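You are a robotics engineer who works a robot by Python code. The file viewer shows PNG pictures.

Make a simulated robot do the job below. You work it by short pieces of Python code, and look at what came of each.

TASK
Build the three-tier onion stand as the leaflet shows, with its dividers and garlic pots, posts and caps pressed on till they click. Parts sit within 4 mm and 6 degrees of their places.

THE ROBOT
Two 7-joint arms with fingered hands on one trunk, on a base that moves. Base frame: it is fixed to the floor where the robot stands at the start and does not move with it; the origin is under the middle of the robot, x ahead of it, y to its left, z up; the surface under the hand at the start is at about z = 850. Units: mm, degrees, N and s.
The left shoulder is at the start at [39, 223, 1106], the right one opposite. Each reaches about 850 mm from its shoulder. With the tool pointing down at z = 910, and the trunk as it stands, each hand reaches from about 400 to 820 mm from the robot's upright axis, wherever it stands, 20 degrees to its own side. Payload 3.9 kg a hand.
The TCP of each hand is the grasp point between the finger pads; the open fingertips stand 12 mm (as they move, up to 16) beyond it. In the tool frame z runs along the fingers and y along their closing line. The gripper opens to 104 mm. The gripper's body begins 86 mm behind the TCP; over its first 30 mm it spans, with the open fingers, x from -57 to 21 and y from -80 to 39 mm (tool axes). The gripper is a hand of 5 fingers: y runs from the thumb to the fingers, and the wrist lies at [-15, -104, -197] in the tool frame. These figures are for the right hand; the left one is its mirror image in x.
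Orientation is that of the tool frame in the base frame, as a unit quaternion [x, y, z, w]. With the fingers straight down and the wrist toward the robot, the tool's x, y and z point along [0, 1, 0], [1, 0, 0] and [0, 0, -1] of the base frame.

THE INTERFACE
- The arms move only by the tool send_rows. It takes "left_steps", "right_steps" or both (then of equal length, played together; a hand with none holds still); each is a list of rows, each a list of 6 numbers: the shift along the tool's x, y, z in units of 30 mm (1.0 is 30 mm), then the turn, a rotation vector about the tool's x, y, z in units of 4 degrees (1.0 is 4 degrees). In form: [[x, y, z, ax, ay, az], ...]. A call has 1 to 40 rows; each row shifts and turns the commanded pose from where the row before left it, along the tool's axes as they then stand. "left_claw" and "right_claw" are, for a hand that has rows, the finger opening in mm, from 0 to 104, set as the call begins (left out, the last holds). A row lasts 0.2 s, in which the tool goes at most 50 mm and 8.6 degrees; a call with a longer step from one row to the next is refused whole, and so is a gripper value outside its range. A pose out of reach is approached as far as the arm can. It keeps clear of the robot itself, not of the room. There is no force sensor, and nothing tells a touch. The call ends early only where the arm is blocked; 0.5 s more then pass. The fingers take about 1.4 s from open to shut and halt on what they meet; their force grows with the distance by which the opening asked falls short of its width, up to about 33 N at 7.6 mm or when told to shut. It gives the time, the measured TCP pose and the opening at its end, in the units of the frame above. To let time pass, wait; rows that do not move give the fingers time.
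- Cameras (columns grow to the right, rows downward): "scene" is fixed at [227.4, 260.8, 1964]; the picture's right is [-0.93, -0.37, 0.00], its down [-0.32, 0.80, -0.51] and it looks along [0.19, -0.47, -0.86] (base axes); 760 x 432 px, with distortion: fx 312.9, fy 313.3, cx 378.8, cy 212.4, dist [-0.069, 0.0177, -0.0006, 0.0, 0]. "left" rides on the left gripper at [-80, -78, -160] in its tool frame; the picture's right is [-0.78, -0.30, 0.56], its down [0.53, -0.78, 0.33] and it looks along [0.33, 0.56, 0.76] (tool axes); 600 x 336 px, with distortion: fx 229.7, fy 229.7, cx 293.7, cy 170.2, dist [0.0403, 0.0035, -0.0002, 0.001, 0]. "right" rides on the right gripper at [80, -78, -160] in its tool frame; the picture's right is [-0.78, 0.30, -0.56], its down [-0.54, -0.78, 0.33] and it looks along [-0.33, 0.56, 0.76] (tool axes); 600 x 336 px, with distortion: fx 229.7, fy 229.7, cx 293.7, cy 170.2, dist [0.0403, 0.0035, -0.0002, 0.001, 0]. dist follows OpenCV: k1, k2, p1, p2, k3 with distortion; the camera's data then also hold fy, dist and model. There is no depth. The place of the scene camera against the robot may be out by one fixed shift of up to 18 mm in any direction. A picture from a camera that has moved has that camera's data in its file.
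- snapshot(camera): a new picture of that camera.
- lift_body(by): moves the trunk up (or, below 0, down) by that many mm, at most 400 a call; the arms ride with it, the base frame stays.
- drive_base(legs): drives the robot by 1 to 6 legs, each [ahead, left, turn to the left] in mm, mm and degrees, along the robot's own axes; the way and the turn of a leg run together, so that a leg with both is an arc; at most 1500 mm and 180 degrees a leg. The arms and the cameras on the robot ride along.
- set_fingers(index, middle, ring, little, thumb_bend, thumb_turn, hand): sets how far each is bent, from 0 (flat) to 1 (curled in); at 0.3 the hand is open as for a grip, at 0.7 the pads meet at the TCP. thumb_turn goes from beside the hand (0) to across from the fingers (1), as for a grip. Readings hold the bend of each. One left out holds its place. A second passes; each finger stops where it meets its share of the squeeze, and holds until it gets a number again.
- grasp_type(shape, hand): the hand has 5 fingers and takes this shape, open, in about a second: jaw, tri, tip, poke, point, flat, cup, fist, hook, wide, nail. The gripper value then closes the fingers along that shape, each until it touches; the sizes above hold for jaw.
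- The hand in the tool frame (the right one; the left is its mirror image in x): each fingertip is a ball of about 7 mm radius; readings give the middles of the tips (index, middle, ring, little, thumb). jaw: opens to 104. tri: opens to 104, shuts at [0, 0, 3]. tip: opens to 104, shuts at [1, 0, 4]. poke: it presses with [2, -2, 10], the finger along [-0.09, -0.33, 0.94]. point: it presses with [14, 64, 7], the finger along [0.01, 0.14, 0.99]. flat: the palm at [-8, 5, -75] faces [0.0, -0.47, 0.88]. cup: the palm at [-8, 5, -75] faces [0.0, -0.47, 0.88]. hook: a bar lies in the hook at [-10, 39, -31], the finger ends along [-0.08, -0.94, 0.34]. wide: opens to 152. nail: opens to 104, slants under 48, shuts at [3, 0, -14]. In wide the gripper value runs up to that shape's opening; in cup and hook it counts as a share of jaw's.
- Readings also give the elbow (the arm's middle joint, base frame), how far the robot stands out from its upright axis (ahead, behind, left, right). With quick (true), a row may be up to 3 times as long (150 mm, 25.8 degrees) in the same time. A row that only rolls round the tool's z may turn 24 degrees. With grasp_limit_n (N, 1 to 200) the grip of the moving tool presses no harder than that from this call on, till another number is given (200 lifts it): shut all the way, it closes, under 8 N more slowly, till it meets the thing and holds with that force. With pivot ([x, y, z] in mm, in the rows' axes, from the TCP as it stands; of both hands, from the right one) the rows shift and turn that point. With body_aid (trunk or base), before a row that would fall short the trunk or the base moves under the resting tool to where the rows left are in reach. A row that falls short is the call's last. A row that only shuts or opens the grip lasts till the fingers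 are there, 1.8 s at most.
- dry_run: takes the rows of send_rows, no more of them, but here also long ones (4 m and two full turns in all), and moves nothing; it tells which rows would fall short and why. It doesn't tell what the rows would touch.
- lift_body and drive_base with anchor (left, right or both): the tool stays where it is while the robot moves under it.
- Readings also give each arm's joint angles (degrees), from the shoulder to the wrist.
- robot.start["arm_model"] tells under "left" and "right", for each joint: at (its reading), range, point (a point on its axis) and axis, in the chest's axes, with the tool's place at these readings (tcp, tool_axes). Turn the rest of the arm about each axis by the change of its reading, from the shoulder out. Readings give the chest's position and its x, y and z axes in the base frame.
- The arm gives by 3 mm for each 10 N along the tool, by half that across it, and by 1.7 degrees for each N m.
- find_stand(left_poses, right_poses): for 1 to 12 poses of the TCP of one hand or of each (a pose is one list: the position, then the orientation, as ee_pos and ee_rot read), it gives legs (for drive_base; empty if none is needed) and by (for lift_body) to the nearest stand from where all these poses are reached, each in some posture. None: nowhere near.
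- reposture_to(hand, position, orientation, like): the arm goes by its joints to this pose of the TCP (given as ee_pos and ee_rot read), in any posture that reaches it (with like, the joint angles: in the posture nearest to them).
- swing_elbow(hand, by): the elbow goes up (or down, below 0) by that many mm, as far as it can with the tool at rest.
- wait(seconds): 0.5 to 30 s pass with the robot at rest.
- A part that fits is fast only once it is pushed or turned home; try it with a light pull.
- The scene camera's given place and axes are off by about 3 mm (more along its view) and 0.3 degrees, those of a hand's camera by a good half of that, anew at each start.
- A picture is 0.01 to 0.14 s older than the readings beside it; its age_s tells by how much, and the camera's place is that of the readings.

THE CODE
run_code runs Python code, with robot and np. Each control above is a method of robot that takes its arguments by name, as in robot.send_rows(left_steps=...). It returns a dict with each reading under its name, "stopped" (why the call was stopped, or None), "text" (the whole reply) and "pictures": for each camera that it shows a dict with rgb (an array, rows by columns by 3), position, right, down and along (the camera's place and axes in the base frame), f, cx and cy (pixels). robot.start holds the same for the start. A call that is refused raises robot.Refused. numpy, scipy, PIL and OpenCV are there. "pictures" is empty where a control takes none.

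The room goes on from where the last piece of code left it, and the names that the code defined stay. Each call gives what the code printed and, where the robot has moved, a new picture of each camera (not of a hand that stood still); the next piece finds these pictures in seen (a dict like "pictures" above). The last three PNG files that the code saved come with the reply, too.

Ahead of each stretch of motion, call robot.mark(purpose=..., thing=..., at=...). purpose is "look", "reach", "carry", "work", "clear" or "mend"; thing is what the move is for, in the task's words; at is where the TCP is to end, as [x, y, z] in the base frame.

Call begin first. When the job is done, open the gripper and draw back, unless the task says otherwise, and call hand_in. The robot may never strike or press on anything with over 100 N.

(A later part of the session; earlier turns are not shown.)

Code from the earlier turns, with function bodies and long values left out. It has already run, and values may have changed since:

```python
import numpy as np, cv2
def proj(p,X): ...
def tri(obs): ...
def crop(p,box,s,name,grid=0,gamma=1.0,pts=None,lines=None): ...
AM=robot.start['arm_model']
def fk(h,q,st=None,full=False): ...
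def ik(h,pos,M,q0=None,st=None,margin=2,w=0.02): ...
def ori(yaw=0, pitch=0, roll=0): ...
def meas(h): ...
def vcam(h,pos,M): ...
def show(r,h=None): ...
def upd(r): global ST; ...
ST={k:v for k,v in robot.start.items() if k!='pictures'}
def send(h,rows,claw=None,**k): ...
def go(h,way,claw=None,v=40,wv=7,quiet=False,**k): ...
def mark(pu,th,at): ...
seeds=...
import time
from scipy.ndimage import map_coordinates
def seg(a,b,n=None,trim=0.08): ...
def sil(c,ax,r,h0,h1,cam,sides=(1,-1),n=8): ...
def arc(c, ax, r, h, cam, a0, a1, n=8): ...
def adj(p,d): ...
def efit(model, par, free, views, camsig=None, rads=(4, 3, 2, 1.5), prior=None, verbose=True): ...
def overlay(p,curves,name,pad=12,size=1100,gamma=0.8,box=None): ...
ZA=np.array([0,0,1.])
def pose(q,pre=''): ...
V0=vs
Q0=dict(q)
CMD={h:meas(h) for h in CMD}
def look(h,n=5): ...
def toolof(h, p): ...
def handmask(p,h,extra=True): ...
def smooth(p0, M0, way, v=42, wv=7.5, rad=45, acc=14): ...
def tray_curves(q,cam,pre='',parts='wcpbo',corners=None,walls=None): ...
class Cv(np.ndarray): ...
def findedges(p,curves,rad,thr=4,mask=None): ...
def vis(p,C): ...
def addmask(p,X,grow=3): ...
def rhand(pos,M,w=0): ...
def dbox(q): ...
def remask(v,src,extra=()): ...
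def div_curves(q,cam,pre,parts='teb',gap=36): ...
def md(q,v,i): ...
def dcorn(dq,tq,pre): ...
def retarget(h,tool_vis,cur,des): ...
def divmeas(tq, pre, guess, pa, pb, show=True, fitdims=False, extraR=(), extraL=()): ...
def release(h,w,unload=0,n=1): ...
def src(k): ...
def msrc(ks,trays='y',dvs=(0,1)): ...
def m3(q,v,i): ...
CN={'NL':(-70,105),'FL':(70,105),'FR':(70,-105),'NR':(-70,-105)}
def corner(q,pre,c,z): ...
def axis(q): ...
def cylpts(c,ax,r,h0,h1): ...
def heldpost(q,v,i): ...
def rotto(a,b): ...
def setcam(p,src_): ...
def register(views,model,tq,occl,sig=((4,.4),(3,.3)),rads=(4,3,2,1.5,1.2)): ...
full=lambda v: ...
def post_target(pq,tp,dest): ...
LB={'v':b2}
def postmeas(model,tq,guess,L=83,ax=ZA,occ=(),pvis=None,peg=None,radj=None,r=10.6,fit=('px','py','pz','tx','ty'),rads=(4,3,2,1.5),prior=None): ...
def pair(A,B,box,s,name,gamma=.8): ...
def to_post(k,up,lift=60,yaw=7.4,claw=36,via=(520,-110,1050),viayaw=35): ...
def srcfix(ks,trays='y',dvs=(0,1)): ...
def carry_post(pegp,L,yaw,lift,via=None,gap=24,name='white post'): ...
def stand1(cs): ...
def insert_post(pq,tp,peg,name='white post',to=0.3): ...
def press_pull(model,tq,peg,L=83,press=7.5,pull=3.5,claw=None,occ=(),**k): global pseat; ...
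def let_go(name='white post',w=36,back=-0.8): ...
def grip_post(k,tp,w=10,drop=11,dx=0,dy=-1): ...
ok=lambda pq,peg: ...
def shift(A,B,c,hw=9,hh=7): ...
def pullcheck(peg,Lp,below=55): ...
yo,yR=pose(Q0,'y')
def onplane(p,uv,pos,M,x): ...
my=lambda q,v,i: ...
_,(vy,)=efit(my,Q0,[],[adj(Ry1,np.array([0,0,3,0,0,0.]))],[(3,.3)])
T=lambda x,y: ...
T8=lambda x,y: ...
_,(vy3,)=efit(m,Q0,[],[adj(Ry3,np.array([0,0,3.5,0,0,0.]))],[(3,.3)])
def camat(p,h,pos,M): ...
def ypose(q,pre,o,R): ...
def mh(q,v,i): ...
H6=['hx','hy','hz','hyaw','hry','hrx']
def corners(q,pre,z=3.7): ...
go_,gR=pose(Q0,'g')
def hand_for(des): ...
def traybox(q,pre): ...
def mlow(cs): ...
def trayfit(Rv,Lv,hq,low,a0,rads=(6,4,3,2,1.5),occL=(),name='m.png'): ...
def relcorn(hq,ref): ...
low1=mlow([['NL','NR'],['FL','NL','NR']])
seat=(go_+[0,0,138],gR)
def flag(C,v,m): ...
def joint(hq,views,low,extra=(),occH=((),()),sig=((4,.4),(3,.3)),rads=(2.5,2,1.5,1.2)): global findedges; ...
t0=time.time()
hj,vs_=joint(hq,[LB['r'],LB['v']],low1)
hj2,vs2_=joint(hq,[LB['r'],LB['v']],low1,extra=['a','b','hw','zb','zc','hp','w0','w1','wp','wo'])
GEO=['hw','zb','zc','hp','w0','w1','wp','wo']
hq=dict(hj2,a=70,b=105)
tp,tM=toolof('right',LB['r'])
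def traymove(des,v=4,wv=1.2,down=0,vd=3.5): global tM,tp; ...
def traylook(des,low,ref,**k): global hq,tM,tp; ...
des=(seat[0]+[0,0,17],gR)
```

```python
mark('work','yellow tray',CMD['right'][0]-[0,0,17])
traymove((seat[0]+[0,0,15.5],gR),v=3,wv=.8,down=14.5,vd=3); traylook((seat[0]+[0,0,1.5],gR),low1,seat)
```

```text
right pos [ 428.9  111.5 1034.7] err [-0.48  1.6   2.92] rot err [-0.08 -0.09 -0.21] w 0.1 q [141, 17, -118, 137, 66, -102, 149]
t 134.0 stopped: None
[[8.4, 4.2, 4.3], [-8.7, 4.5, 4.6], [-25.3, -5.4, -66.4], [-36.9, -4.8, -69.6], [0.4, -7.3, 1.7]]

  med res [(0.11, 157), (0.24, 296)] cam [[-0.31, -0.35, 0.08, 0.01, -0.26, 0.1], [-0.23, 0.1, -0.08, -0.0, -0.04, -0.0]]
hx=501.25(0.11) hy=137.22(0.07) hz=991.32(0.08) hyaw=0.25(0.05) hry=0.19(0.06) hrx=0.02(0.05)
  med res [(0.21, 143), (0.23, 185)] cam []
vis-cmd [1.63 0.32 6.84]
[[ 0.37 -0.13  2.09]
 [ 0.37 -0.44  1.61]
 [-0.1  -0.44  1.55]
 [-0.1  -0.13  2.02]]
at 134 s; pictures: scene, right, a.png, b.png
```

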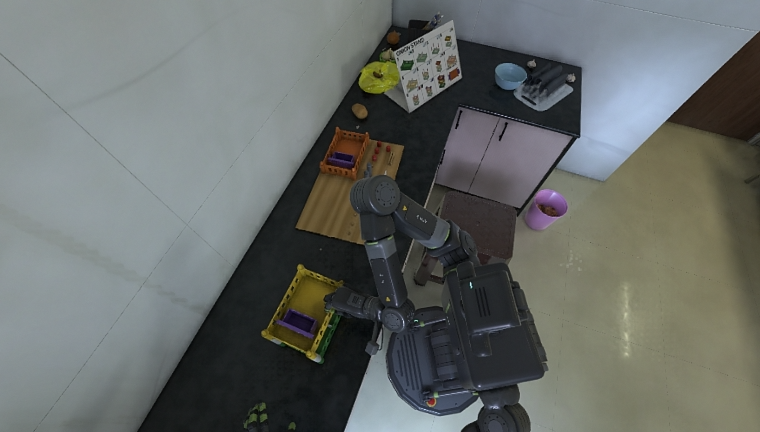

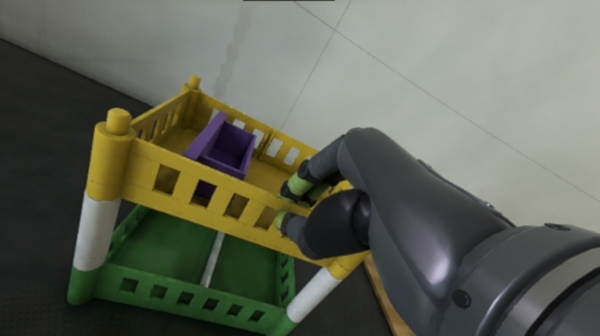

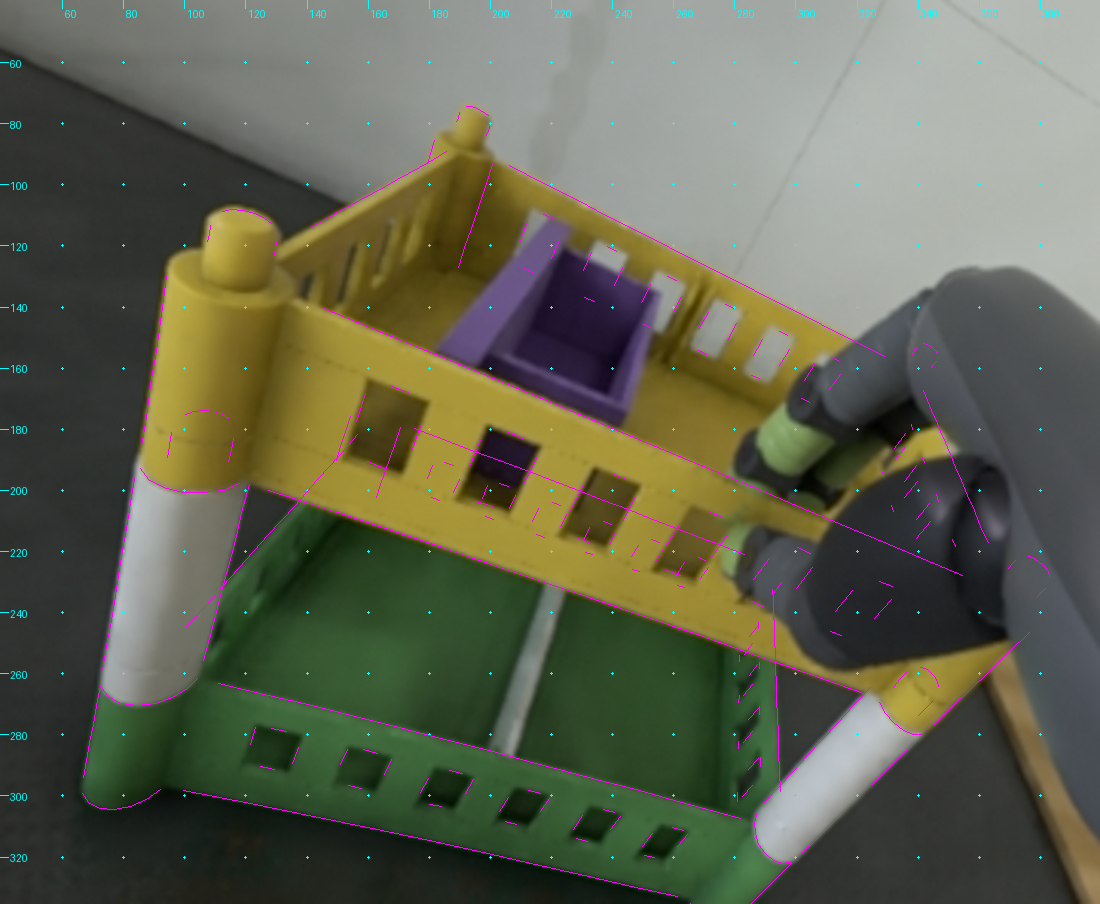

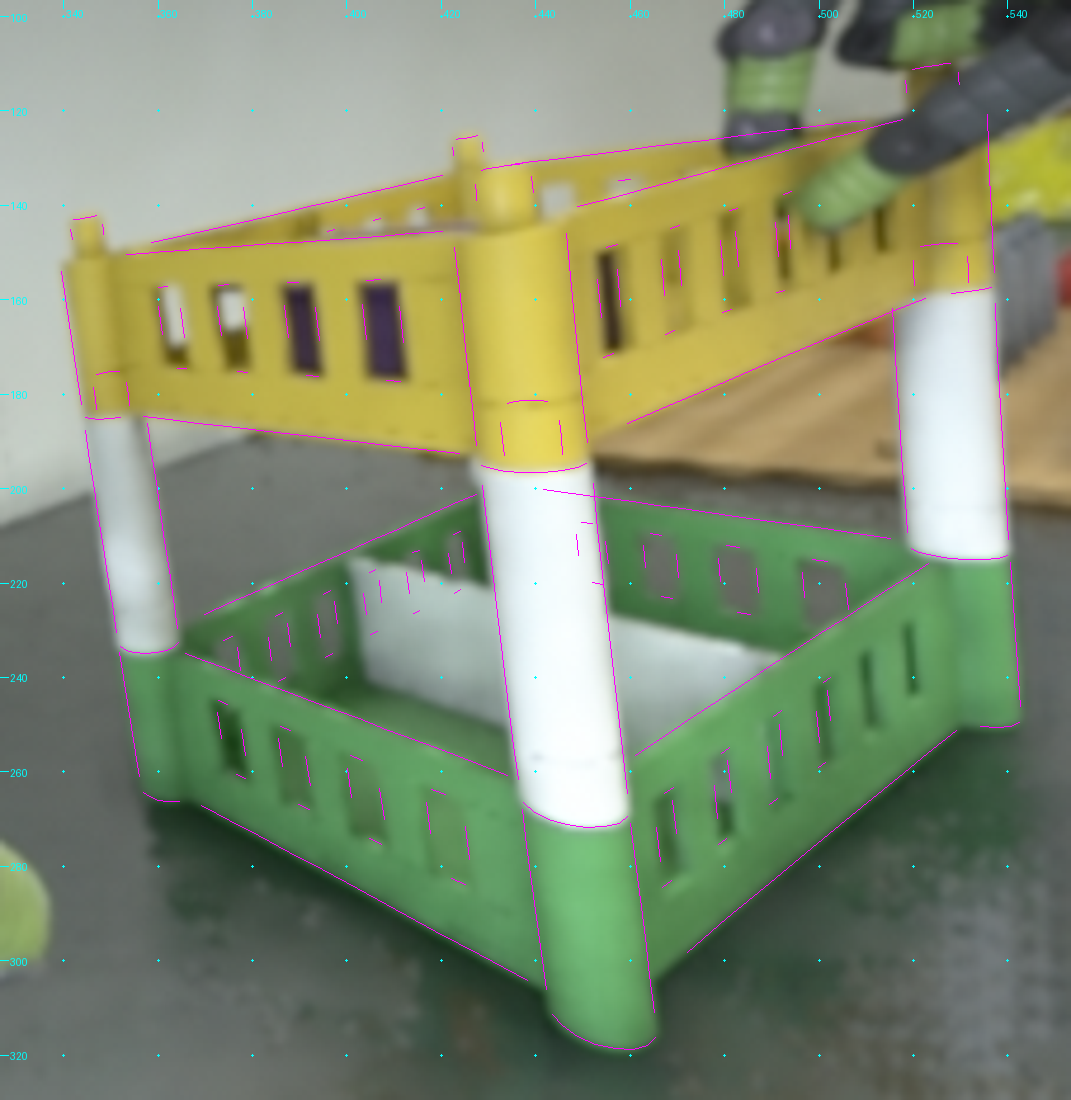

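```python
def pressvec(h,F):
    z=CMD[h][1][:,2]; dn=np.array([0,0,-1.]); return F*(0.15*dn+0.15*z*(z@dn))
pseat=CMD['right'][0].copy(); Lb4=LB['v']; tp0=tp.copy()
go('right',[(pseat+pressvec('right',30)-[0,0,.8],None)],v=2.2); print(ST['right_fingertips'])
traylook((seat[0]+[0,0,1],gR),low1,seat)
for c in ('FL','NL','NR'):
    X=go_+gR@[*CN[c],141.5]; u=proj(Lb4,X)[0]; s=np.linalg.norm(proj(Lb4,X+[0,0,1])[0]-u); print(c,shift(Lb4,LB['v'],u,6,5)/s,shift(Lb4,LB['v'],proj(Lb4,X-[0,0,83])[0],6,5)/s)
```

```text
right pos [ 430.2  111.6 1033.1] err [-1.09  1.11  9.89] rot err [ 0.39 -0.46 -0.12] w 0.1 q [141, 17, -119, 137, 65, -102, 150]
t 135.2 stopped: None
[[9.1, 5.6, 4.0], [-9.5, 4.9, 3.0], [-25.3, -5.4, -66.4], [-36.9, -4.8, -69.6], [-0.4, -6.4, 2.3]]

  med res [(0.11, 157), (0.2, 291)] cam [[-1.0, -1.15, -2.13, 0.4, -0.47, -0.06], [-1.66, -0.78, 0.68, 0.07, -0.12, 0.03]]
hx=501.27(0.10) hy=137.26(0.07) hz=991.35(0.08) hyaw=0.29(0.04) hry=0.26(0.06) hrx=-0.01(0.05)
  med res [(0.21, 142), (0.22, 185)] cam []
vis-cmd [-0.43 -0.8  14.06]
[[ 0.33 -0.12  2.14]
 [ 0.33 -0.35  1.51]
 [-0.01 -0.35  1.56]
 [-0.01 -0.12  2.19]]
FL [-1.28  1.09] [-0.88  0.11]
NL [-2.2   0.76] [-1.93  0.39]
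NR [-2.76  0.64] [-1.72  0.32]
at 135 s; pictures: scene, a.png, b.png
```

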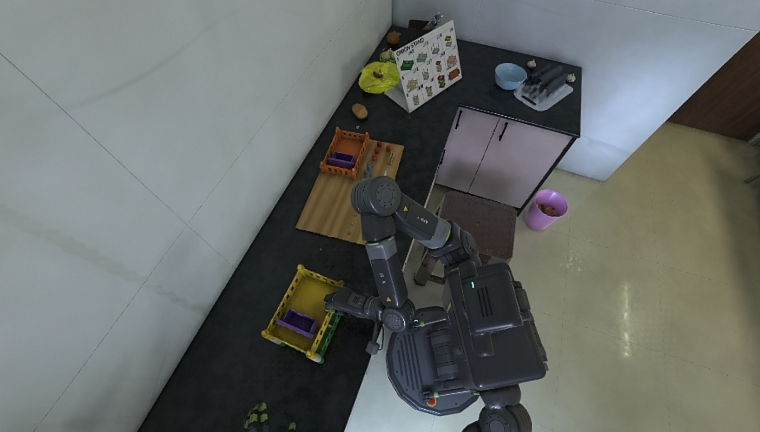

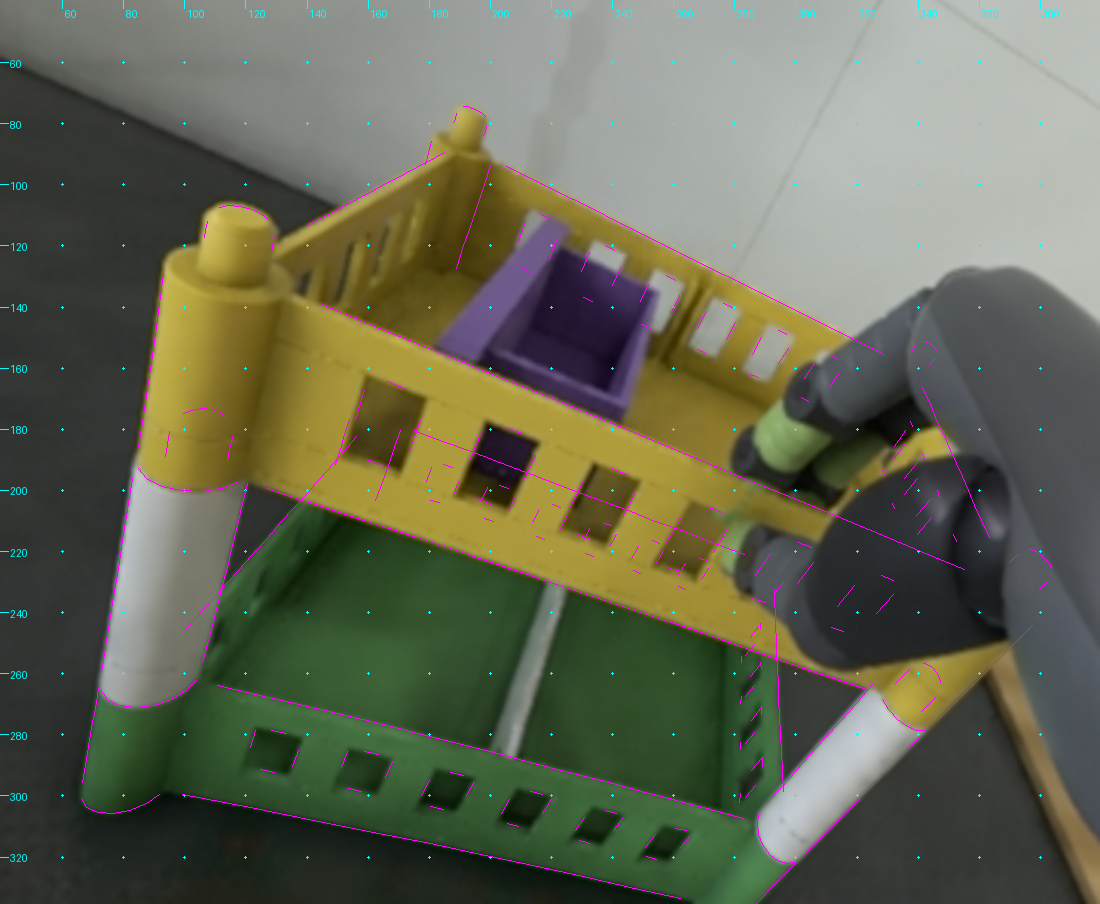

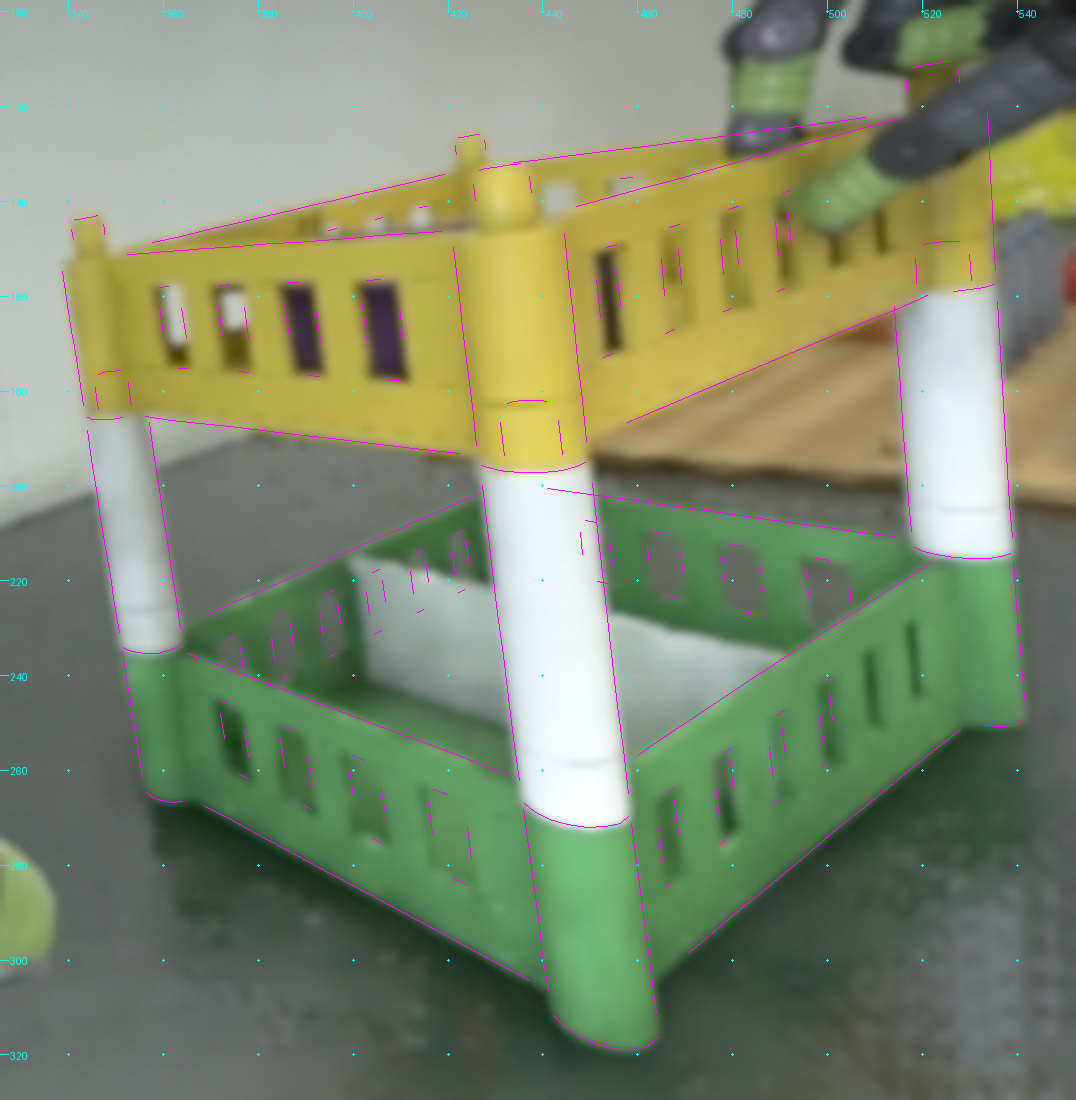

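```python
Lb4=LB['v']; pr=CMD['right'][0].copy()
go('right',[(pseat+[1.2,0,3.5],None)],v=3.5); print(ST['right_fingertips'])
Lp=look('left',6); Rp=look('right',6)
for c in ('FL','NL','NR'):
    X=go_+gR@[*CN[c],143]; u=proj(Lb4,X)[0]; s=np.linalg.norm(proj(Lb4,X+[0,0,1])[0]-u); print(c,'tray top',shift(Lb4,Lp,proj(Lb4,X+[0,0,62])[0],7,7)/s,'post foot',shift(Lb4,Lp,proj(Lb4,X-[0,0,85])[0],6,5)/s)
pair(Lb4,Lp,(410,120,550,290),5,'a.png'); pair(LB['r'],Rp,(60,150,160,310),6,'b.png')
```

```text
right pos [ 431.8  111.8 1037.3] err [1.22 1.9  2.02] rot err [ 0.05  0.23 -0.06] w 0.1 q [141, 18, -118, 137, 66, -102, 149]
t 136.4 stopped: None
[[9.1, 5.6, 4.0], [-9.3, 3.9, 4.4], [-25.3, -5.4, -66.4], [-36.9, -4.8, -69.6], [-0.4, -6.4, 2.3]]
FL tray top [ 0.34 -1.32] post foot [ 1.53 -0.14]
NL tray top [ 0.84 -1.65] post foot [ 1.58 -0.42]
NR tray top [ 1.07 -5.41] post foot [ 1.79 -0.36]
at 136 s; pictures: scene, right, a.png, b.png
```

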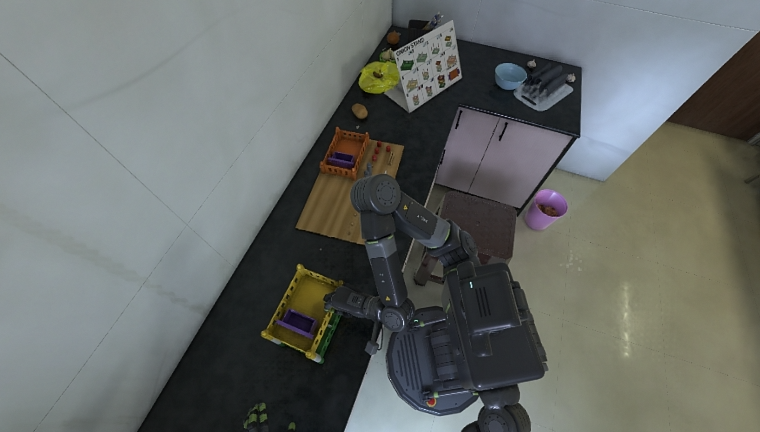

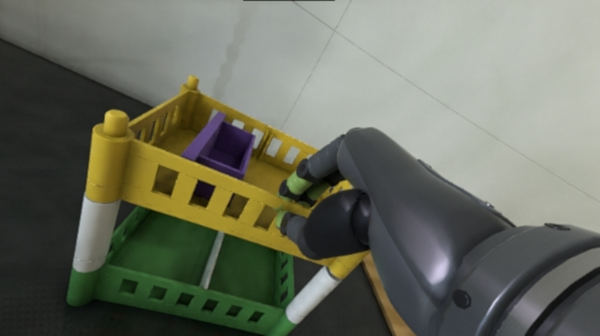

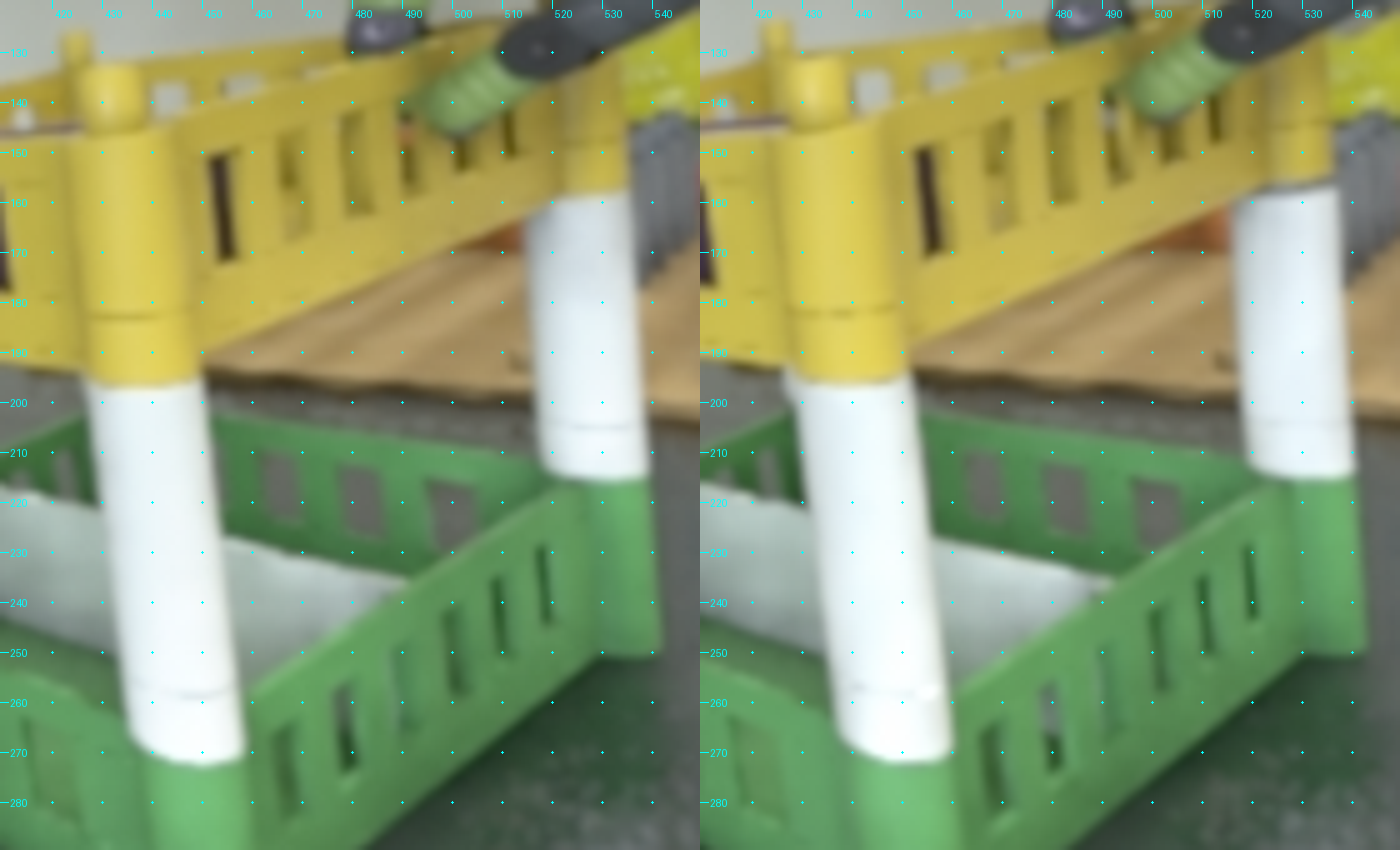

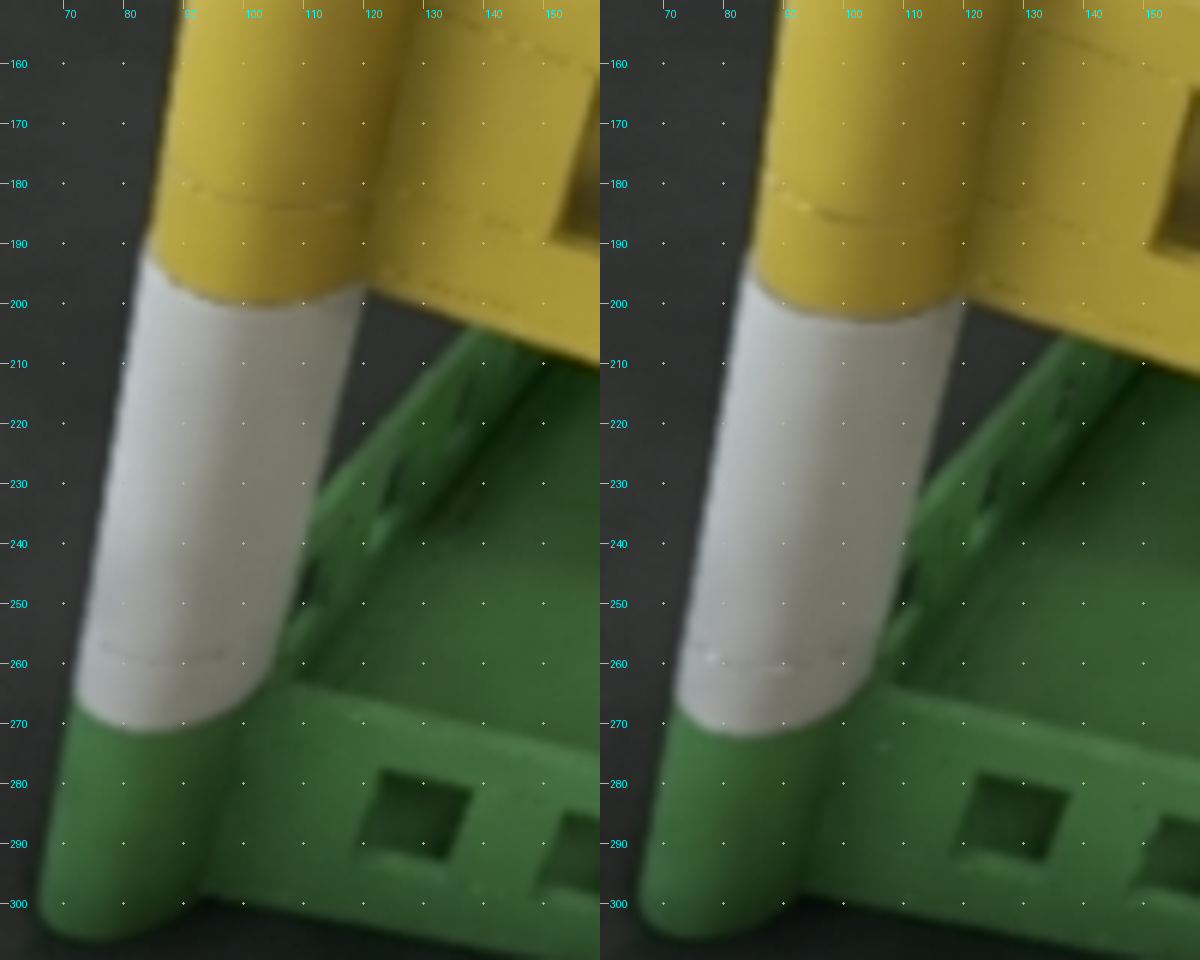

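```python
def prof(v,c,zs,ang=35):
    out=[]
    for z in zs:
        uv=proj(v,arc(c,ZA,10.5,z,v['position'],-ang,ang,15))
        out.append([map_coordinates(np.asarray(v['rgb'],float)[...,k],[uv[:,1],uv[:,0]],order=3).mean() for k in range(3)])
    return np.array(out)
import matplotlib; matplotlib.use('Agg'); import matplotlib.pyplot as plt
cNL=corner(Q0,'g','NL',0); cNR=corner(Q0,'g','NR',0)
zs=np.arange(50,165,.25)
fig,ax=plt.subplots(3,1,figsize=(13,11))
for nm,v in (('hover',vs2_[0]),('pressed',LB['r'])):
    pz=prof(v,cNL,zs); ax[0].plot(zs,pz[:,2],label=nm+' B'); ax[0].plot(zs,pz[:,0],':')
for nm,v in (('hover',vs2_[1]),('pressed',LB['v'])):
    pz=prof(v,cNL,zs); ax[1].plot(zs,pz[:,2],label=nm); pz=prof(v,cNR,zs); ax[2].plot(zs,pz[:,2],label=nm)
for a_ in ax: a_.legend(); a_.grid(); a_.set_xticks(np.arange(50,165,5))
plt.tight_layout(); plt.savefig('a.png',dpi=100)
for nm,v,c in (('R hover',vs2_[0],cNL),('R pressed',LB['r'],cNL),('L hover NL',vs2_[1],cNL),('L pressed NL',LB['v'],cNL),('L hover NR',vs2_[1],cNR),('L pressed NR',LB['v'],cNR)):
    g=np.gradient(prof(v,c,zs)[:,2]); o=[]
    for lo,hi in((54,63),(139,147)):
        m_=(zs>lo)&(zs<hi); w=np.abs(g[m_]); w=np.clip(w-.5*w.max(),0,None); o.append((w@zs[m_])/w.sum())
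    print(nm,np.round(o,2),round(o[1]-o[0],2))
```

```text
Traceback (most recent call last):
  File "code73", line 8, in <module>
    import matplotlib; matplotlib.use('Agg'); import matplotlib.pyplot as plt
    ^^^^^^^^^^^^^^^^^
ModuleNotFoundError: No module named 'matplotlib'
at 136 s; pictures: none, as the robot has not moved
```

```python
cNL=corner(Q0,'g','NL',0); cNR=corner(Q0,'g','NR',0)
zs=np.arange(50,165,.25)
for nm,v,c in (('R hover',vs2_[0],cNL),('R pressed',LB['r'],cNL),('R hover NR',vs2_[0],cNR),('L hover NL',vs2_[1],cNL),('L pressed NL',LB['v'],cNL),('L hover NR',vs2_[1],cNR),('L pressed NR',LB['v'],cNR)):
    pz=prof(v,c,zs)[:,2]; g=np.gradient(pz); o=[]
    for lo,hi in((54,63),(139,147)):
        m_=(zs>lo)&(zs<hi); w=np.abs(g[m_]); w=np.clip(w-.5*w.max(),0,None); o.append((w@zs[m_])/w.sum())
    print(nm,np.round(o,2),round(o[1]-o[0],2),pz[(zs>=138)&(zs<=148)][::4].round().tolist())
```

```text
R hover [ 58.64 142.44] 83.8 [115.0, 115.0, 114.0, 115.0, 120.0, 131.0, 133.0, 128.0, 125.0, 122.0, 117.0]
R pressed [ 58.44 143.5 ] 85.07 [113.0, 113.0, 113.0, 113.0, 113.0, 96.0, 63.0, 44.0, 34.0, 30.0, 29.0]
R hover NR [ 59.25 143.63] 84.38 [190.0, 190.0, 191.0, 191.0, 187.0, 170.0, 142.0, 120.0, 113.0, 118.0, 131.0]
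L hover NL [ 58.35 143.41] 85.06 [250.0, 250.0, 249.0, 249.0, 247.0, 230.0, 201.0, 191.0, 200.0, 212.0, 219.0]
L pressed NL [ 58.26 143.62] 85.37 [242.0, 242.0, 241.0, 239.0, 230.0, 197.0, 143.0, 103.0, 83.0, 75.0, 72.0]
L hover NR [ 58.28 142.92] 84.64 [234.0, 234.0, 233.0, 230.0, 220.0, 203.0, 186.0, 179.0, 180.0, 184.0, 189.0]
L pressed NR [ 58.35 143.52] 85.17 [201.0, 198.0, 193.0, 184.0, 168.0, 143.0, 114.0, 90.0, 73.0, 63.0, 59.0]
at 136 s; pictures: none, as the robot has not moved
```

```python
mark('clear','yellow tray',pseat+[0,0,60])
go('right',[(pseat+[1.0,0,-1.5],None)],v=3,quiet=True)
r=send('right',[[0.]*6],24); show(r,'right'); print(ST['right_fingertips'])
T1=lambda x,y:(60+x/3.6-.5,y/3.6-.5); T3=lambda x,y:(60+x/4.118-.5,60+y/4.118-.5)
A=[(657,538),(683,556),(470,950),(424,932),(773,668),(648,955)]; B=[(622,261),(650,275),(478,517),(433,497),(753,384),(668,578)]
for a_,b_ in zip(A,B):
    X,e=tri([(vy,T1(*a_)),(vy3,T3(*b_))]); print((X-yo)@yR,e)
crop(vy3,(150,110,260,215),11,'a.png',grid=10,gamma=.6); crop(V0[2],(435,15,555,100),10,'b.png',grid=10,gamma=.6)
```

```text
right pos [ 431.2  112.7 1031.3] err [0.82 2.8  1.02] rot err [ 0.08  0.06 -0.16] w 23.7 q [140, 17, -118, 137, 66, -102, 150]
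t 138.6 stopped: None
[[8.1, 18.7, 3.9], [-8.6, 19.7, 4.3], [-25.2, -7.1, -56.4], [-37.5, -7.5, -61.5], [-0.1, -20.2, 2.5]]
[58.94 66.86 51.76] [0.3, 0.3]
[57.04 58.11 54.29] [0.4, 0.3]
[-58.12  57.13  52.7 ] [0.5, 0.5]
[-58.04  66.73  51.46] [0.4, 0.4]
[43.89 16.29 49.89] [0.0, 0.0]
[-43.61  16.59  48.21] [0.1, 0.1]
at 139 s; pictures: scene, right, a.png, b.png
```

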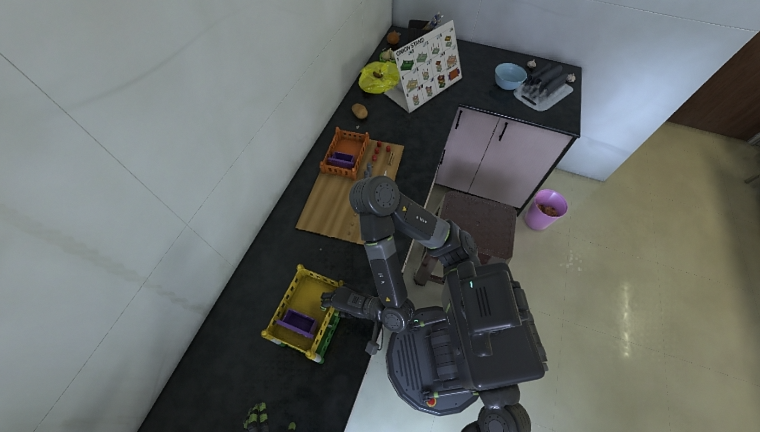

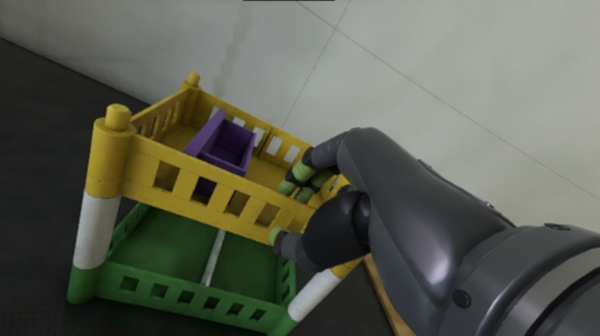

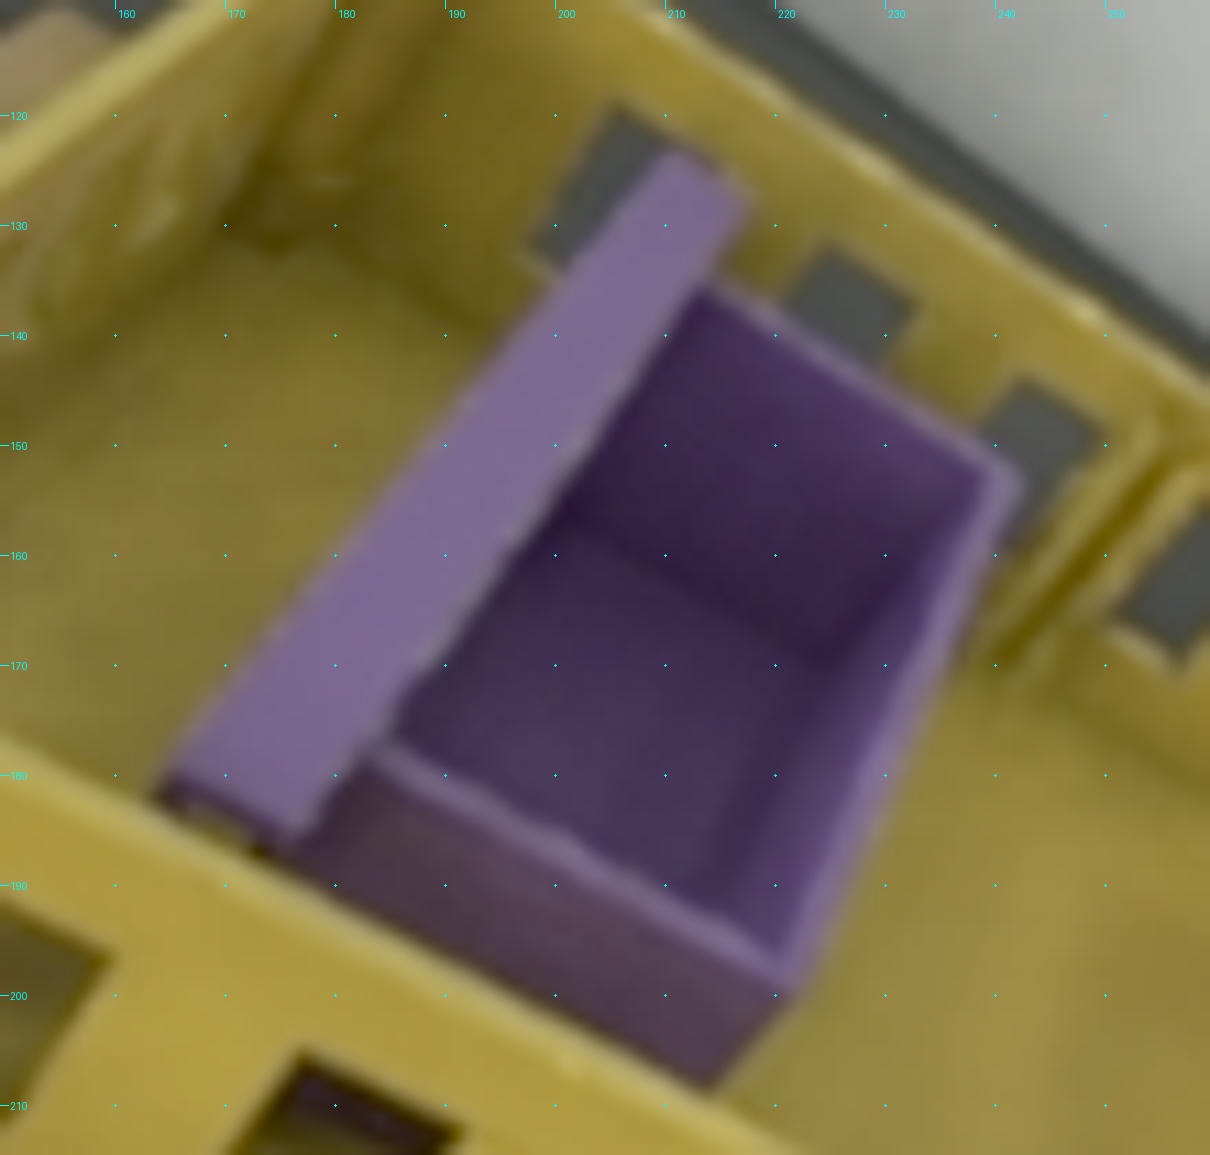

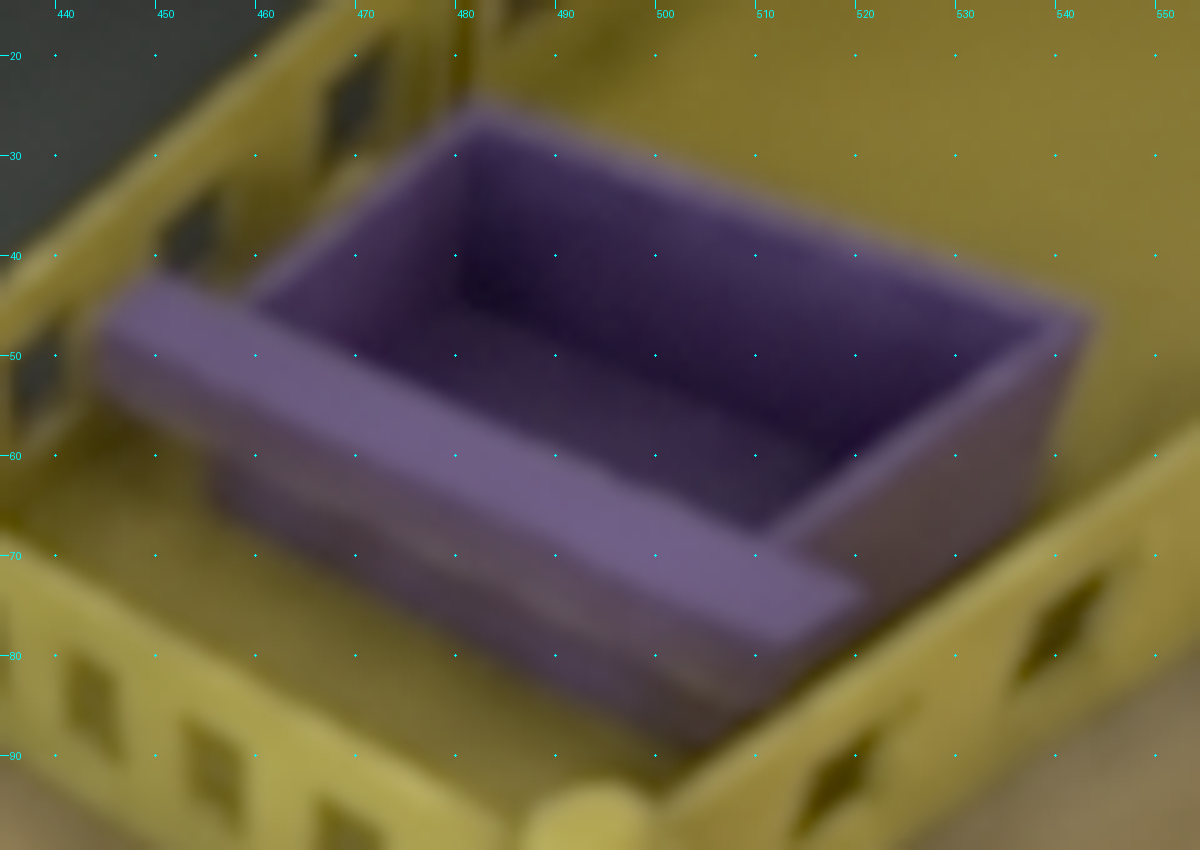

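```python
def stlift(dz):
    s=dict(ST); s['chest position']=np.array(ST['chest position'])+[0,0,dz]; return s
import random
rng=np.random.default_rng(0)
def sols(h,p,M,s,n=14,margin=4):
    rg=np.array(AM[h]['range']); out=[]
    for i in range(n):
        q0=seeds[h][i] if i<len(seeds[h]) else rg[:,0]+rng.random(7)*(rg[:,1]-rg[:,0])
        q_,e=ik(h,np.array(p,float),M,q0,s,margin=margin); out.append((round(e,1),q_.round().astype(int).tolist(),fk(h,q_,s,True)[2][3].round().astype(int).tolist()))
    out.sort(); return out[:3]
print(ST['left_joint angles'])
for nm,p_,y,dz in [('pick',(501,179,1036),-89.6,0),('pick',(501,179,1036),90.4,0),('place',(501,263,1188),90.4,160),('place',(501,263,1188),-89.6,160),('place',(501,263,1188),90.4,0)]:
    print(nm,y,dz); 
    for s in sols('left',p_,ori(y),stlift(dz)): print('   ',s)
```

```text
[55.2, 28.5, -17.2, 71.0, 117.5, -69.6, -39.6]
pick -89.6 0
    (0.0, [92, -16, -26, 36, 69, -111, -69], [242, 287, 1102])
    (0.0, [93, -15, -30, 36, 73, -110, -69], [241, 291, 1104])
    (0.0, [95, -12, -42, 37, 86, -106, -68], [237, 306, 1115])
pick 90.4 0
    (6.0, [119, -19, -100, 50, 87, -111, 121], [228, 248, 1219])
    (6.0, [119, -19, -100, 50, 87, -111, 121], [228, 248, 1219])
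    (6.0, [119, -19, -100, 50, 87, -111, 121], [228, 248, 1219])
place 90.4 160
    (0.0, [115, -9, -98, 54, 78, -111, 116], [222, 304, 1365])
    (0.0, [115, -9, -98, 54, 78, -111, 116], [222, 304, 1365])
    (0.0, [115, -9, -98, 54, 78, -111, 116], [222, 304, 1365])
place -89.6 160
    (0.0, [97, -9, -32, 24, -105, 111, 98], [232, 321, 1289])
    (0.1, [97, -9, -32, 24, 75, -111, -81], [232, 321, 1289])
    (0.1, [98, -8, -42, 24, 85, -109, -81], [229, 327, 1293])
place 90.4 0
    (9.1, [134, -19, -113, 28, 99, -111, 94], [196, 231, 1285])
    (9.1, [134, -19, -113, 28, 99, -111, 94], [196, 231, 1285])
    (9.1, [134, -19, -113, 28, 99, -111, 94], [196, 231, 1285])
at 139 s; pictures: none, as the robot has not moved
```

```python
mark('clear','yellow tray',CMD['right'][0]+[0,0,120])
pre={h:meas(h) for h in CMD}
r=upd(robot.lift_body(by=120)); print(r['text'])
for h in CMD: CMD[h]=(CMD[h][0]+[0,0,120],CMD[h][1])
show(r)
La=handmask(look('left',6),'left'); Ra=handmask(look('right',6),'right')
```

```text
time: 140.7
left_ee_pos: [441.6, 413.8, 1138.5]
left_ee_rot: [0.761, 0.424, -0.007, 0.491]
left_grip_width: 103.5
left_shape: jaw
left_bend: [0.3, 0.3, 0.3, 0.3, 0.3, 0.97]
left_fingertips: [[-6.0, 57.8, 3.1], [10.6, 59.5, 4.4], [27.7, 59.9, 0.7], [43.4, 57.1, -19.4], [0.1, -58.7, 1.6]]
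left_joint angles: [52.7, 16.8, -1.5, 61.4, 100.8, -81.3, -40.8]
left_elbow: [76.9, 412.2, 1054.9]
right_ee_pos: [431.4, 111.8, 1151.6]
right_ee_rot: [0.697, 0.664, 0.242, 0.121]
right_grip_width: 23.7
right_shape: tri
right_bend: [0.6, 0.61, 0.95, 0.96, 0.61, 1.0]
right_fingertips: [[8.1, 18.7, 3.9], [-8.6, 19.7, 4.3], [-25.2, -7.1, -56.4], [-37.5, -7.5, -61.5], [-0.1, -20.2, 2.5]]
right_joint angles: [116.0, 24.5, -105.2, 132.9, 52.0, -115.2, 136.1]
right_elbow: [421.5, -147.0, 1358.7]
trunk travel left (down, up): [-344.0, 47.0]
robot x, y, heading: [2.0, 1.2, 30.0]
stands out: [665.0, 338.0, 406.0, 410.0]
chest position: [-22.1, -11.6, 1229.9]
chest axes: [[0.8662, 0.4995, -0.0114], [-0.4996, 0.8663, -0.0005], [0.0096, 0.0061, 0.9999]]
left pos [ 441.6  413.8 1138.5] err [ 1.6  3.8 -1.5] rot err [-0.24  0.15 -0.06] w 103.5 q [53, 17, -2, 61, 101, -81, -41]
right pos [ 431.4  111.8 1151.6] err [1.02 1.9  1.32] rot err [-0.03  0.15 -0.09] w 23.7 q [116, 24, -105, 133, 52, -115, 136]
t 140.7 stopped: None
at 141 s; pictures: scene, right, left
```

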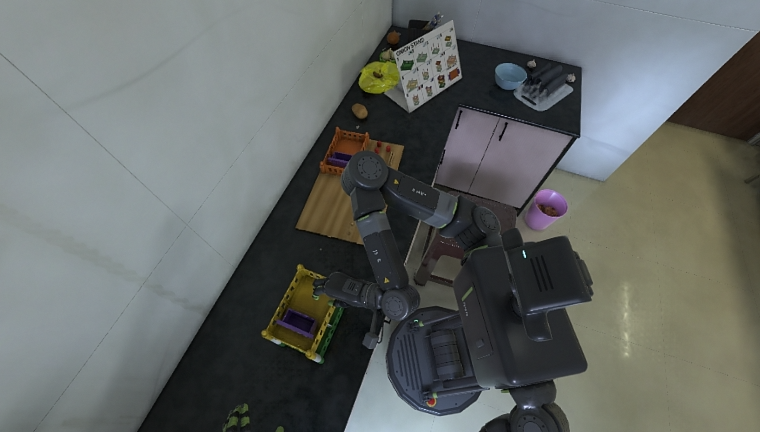

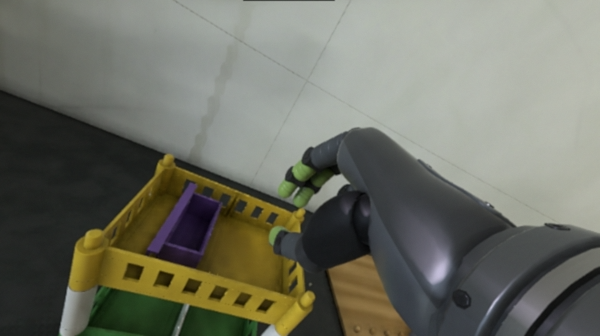

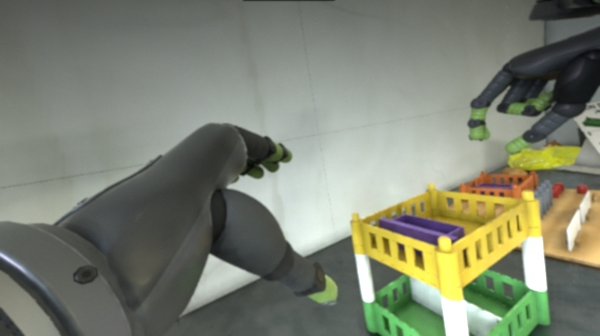

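```python
CMD={h:meas(h) for h in CMD}
lib10=r'''
PG=dict(pl=43.7,pw=43,ph=42,lt=45,ll=58.2,l0=41,l1=50.4,fd=13)
def pot_curves(q,cam,pre='k',parts='lbv'):
    # local: X along, Y from the outer wall (0) to the lip (+), Z up from the bottom
    o,R=pose(q,pre); c=R.T@(np.array(cam)-o); C=[]; l,w,h,t,L,y0,y1=[q[k] for k in('pl','pw','ph','lt','ll','l0','l1')]
    add=lambda a,b,n,bad=False:C.append(Cv(seg(a,b,n)@R.T+o,bad))
    if 'l' in parts:
        add([-L,y1,t],[L,y1,t],14); add([-L,y0,t],[L,y0,t],14)
        for s in(-1,1): add([s*L,y0,t],[s*L,y1,t],3)
    if 'b' in parts:
        add([-l,0,h],[l,0,h],12)
        for s in(-1,1): add([s*l,0,h],[s*l,y0-5,h],6)
    if 'v' in parts:
        sx=np.sign(c[0]) if abs(c[0])>l else 0
        if sx: add([sx*l,0,h*.45],[sx*l,0,h],5,c[1]<0)
    if 'f' in parts: add([-L,y1,t-q['fd']],[L,y1,t-q['fd']],14,c[1]<y1)
    if 'u' in parts:
        add([-l,0,0],[l,0,0],12,c[1]>0); add([-l,w,0],[l,w,0],12,c[1]<w+10)
        for s in(-1,1):
            add([s*l,0,0],[s*l,w,0],6,c[0]*s<l)
            add([s*l,0,0],[s*l,0,h],7,not((c[0]*s>l)^(c[1]<0)))
            add([s*l,w,0],[s*l,w,h-16],5,not((c[0]*s>l)^(c[1]>w)))
    return C
def tier(q,n): return dict(q,tx_=0,**{'t'+k:q['g'+k] for k in('x','y','yaw')},tz=q['gz']+[0,140,260][n])
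def tcurves(q,n,cam,parts='wcpbof'):
    t=dict(q,sx=q['gx'],sy=q['gy'],syaw=q['gyaw'],sz=q['gz']+[0,140,260][n]); return tray_curves(t,cam,'s',parts)
def tpose(q,n): o,R=pose(q,'g'); return o+[0,0,[0,140,260][n]],R
def tcorner(q,n,c,z): o,R=tpose(q,n); return o+R@[*CN[c],z]
'''
open('lib10.py','w').write(lib10); exec(lib10)
Q0.update(PG)
def m2t(q,v,i):
    C=tcurves(q,1,v['position'])
    for c in (['NL'],['FL','NL','NR'])[i]: C+=sil(tcorner(q,0,c,58.4),ZA,10.6,3,75,v['position'],n=8)+[arc(tcorner(q,0,c,58.4),ZA,10.5,0,v['position'],-60,60,6)]
    return C
a=adj(Ra,np.array([0,0,3.5,0,0,0.])); b=adj(La,np.array([5.5,-4,2,-.15,.42,-.25]))
Qn,(a,b)=efit(m2t,Q0,['gx','gy','gyaw'],[a,b],[(1.5,.25),(2,.25)],rads=(5,4,3,2,1.5))
Q0.update({k:Qn[k] for k in('gx','gy','gyaw')})
o1,R1_=tpose(Q0,1)
kq=ypose(Q0,'k',o1+R1_@[0,16.4,7.5],R1_)
mk=lambda q,v,i: pot_curves(q,v['position'])
kq,_=efit(mk,kq,['kx','ky','kyaw'],[a,b],rads=(3,2,1.5)); print((pose(kq,'k')[0]-o1)@R1_)
overlay(a,vis(a,mk(kq,a,0)+m2t(Q0,a,0)),'a.png'); overlay(b,vis(b,mk(kq,b,0)+m2t(Q0,b,1)),'b.png')
print('R vis-cmd',toolof('right',a)[0]-CMD['right'][0],'L vis-cmd',toolof('left',b)[0]-CMD['left'][0])
for nm,p_,y,dz in [('pick',(501,179,1036),-89.6,0),('hover',(501,179,1100),-89.6,0),('pick',(501,179,1036),90.4,0),('place',(501,263,1168),90.4,0),('place',(501,263,1168),90.4,45)]:
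    print(nm,y,dz,sols('left',p_,ori(y),stlift(dz),n=8)[0])
```

```text
gx=502.03(1.29) gy=138.97(1.38) gyaw=0.54(0.17)
  med res [(0.2, 252), (0.27, 341)] cam [[0.62, -0.08, -0.51, -0.04, -0.02, -0.17], [-1.09, 0.14, -1.25, 0.0, -0.37, 0.08]]
kx=503.21(0.21) ky=155.22(0.12) kyaw=0.76(0.22)
  med res [(0.33, 63), (0.55, 62)] cam []
[ 1.33 16.23  7.5 ]
R vis-cmd [ 0.95 -0.6   2.77] L vis-cmd [ 5.39 -4.39  0.81]
pick -89.6 0 (0.1, [78, -16, -31, 28, 65, -101, -82], [217, 270, 1180])
hover -89.6 0 (0.0, [88, -15, -44, 24, -97, 101, 101], [219, 277, 1232])
pick 90.4 0 (6.5, [91, -19, -90, 48, 59, -110, 121], [225, 246, 1232])
place 90.4 0 (0.0, [108, -14, -94, 41, 72, -111, 107], [208, 268, 1321])
place 90.4 45 (0.0, [102, -12, -91, 46, 65, -111, 110], [212, 283, 1334])
at 141 s; pictures: a.png, b.png
```

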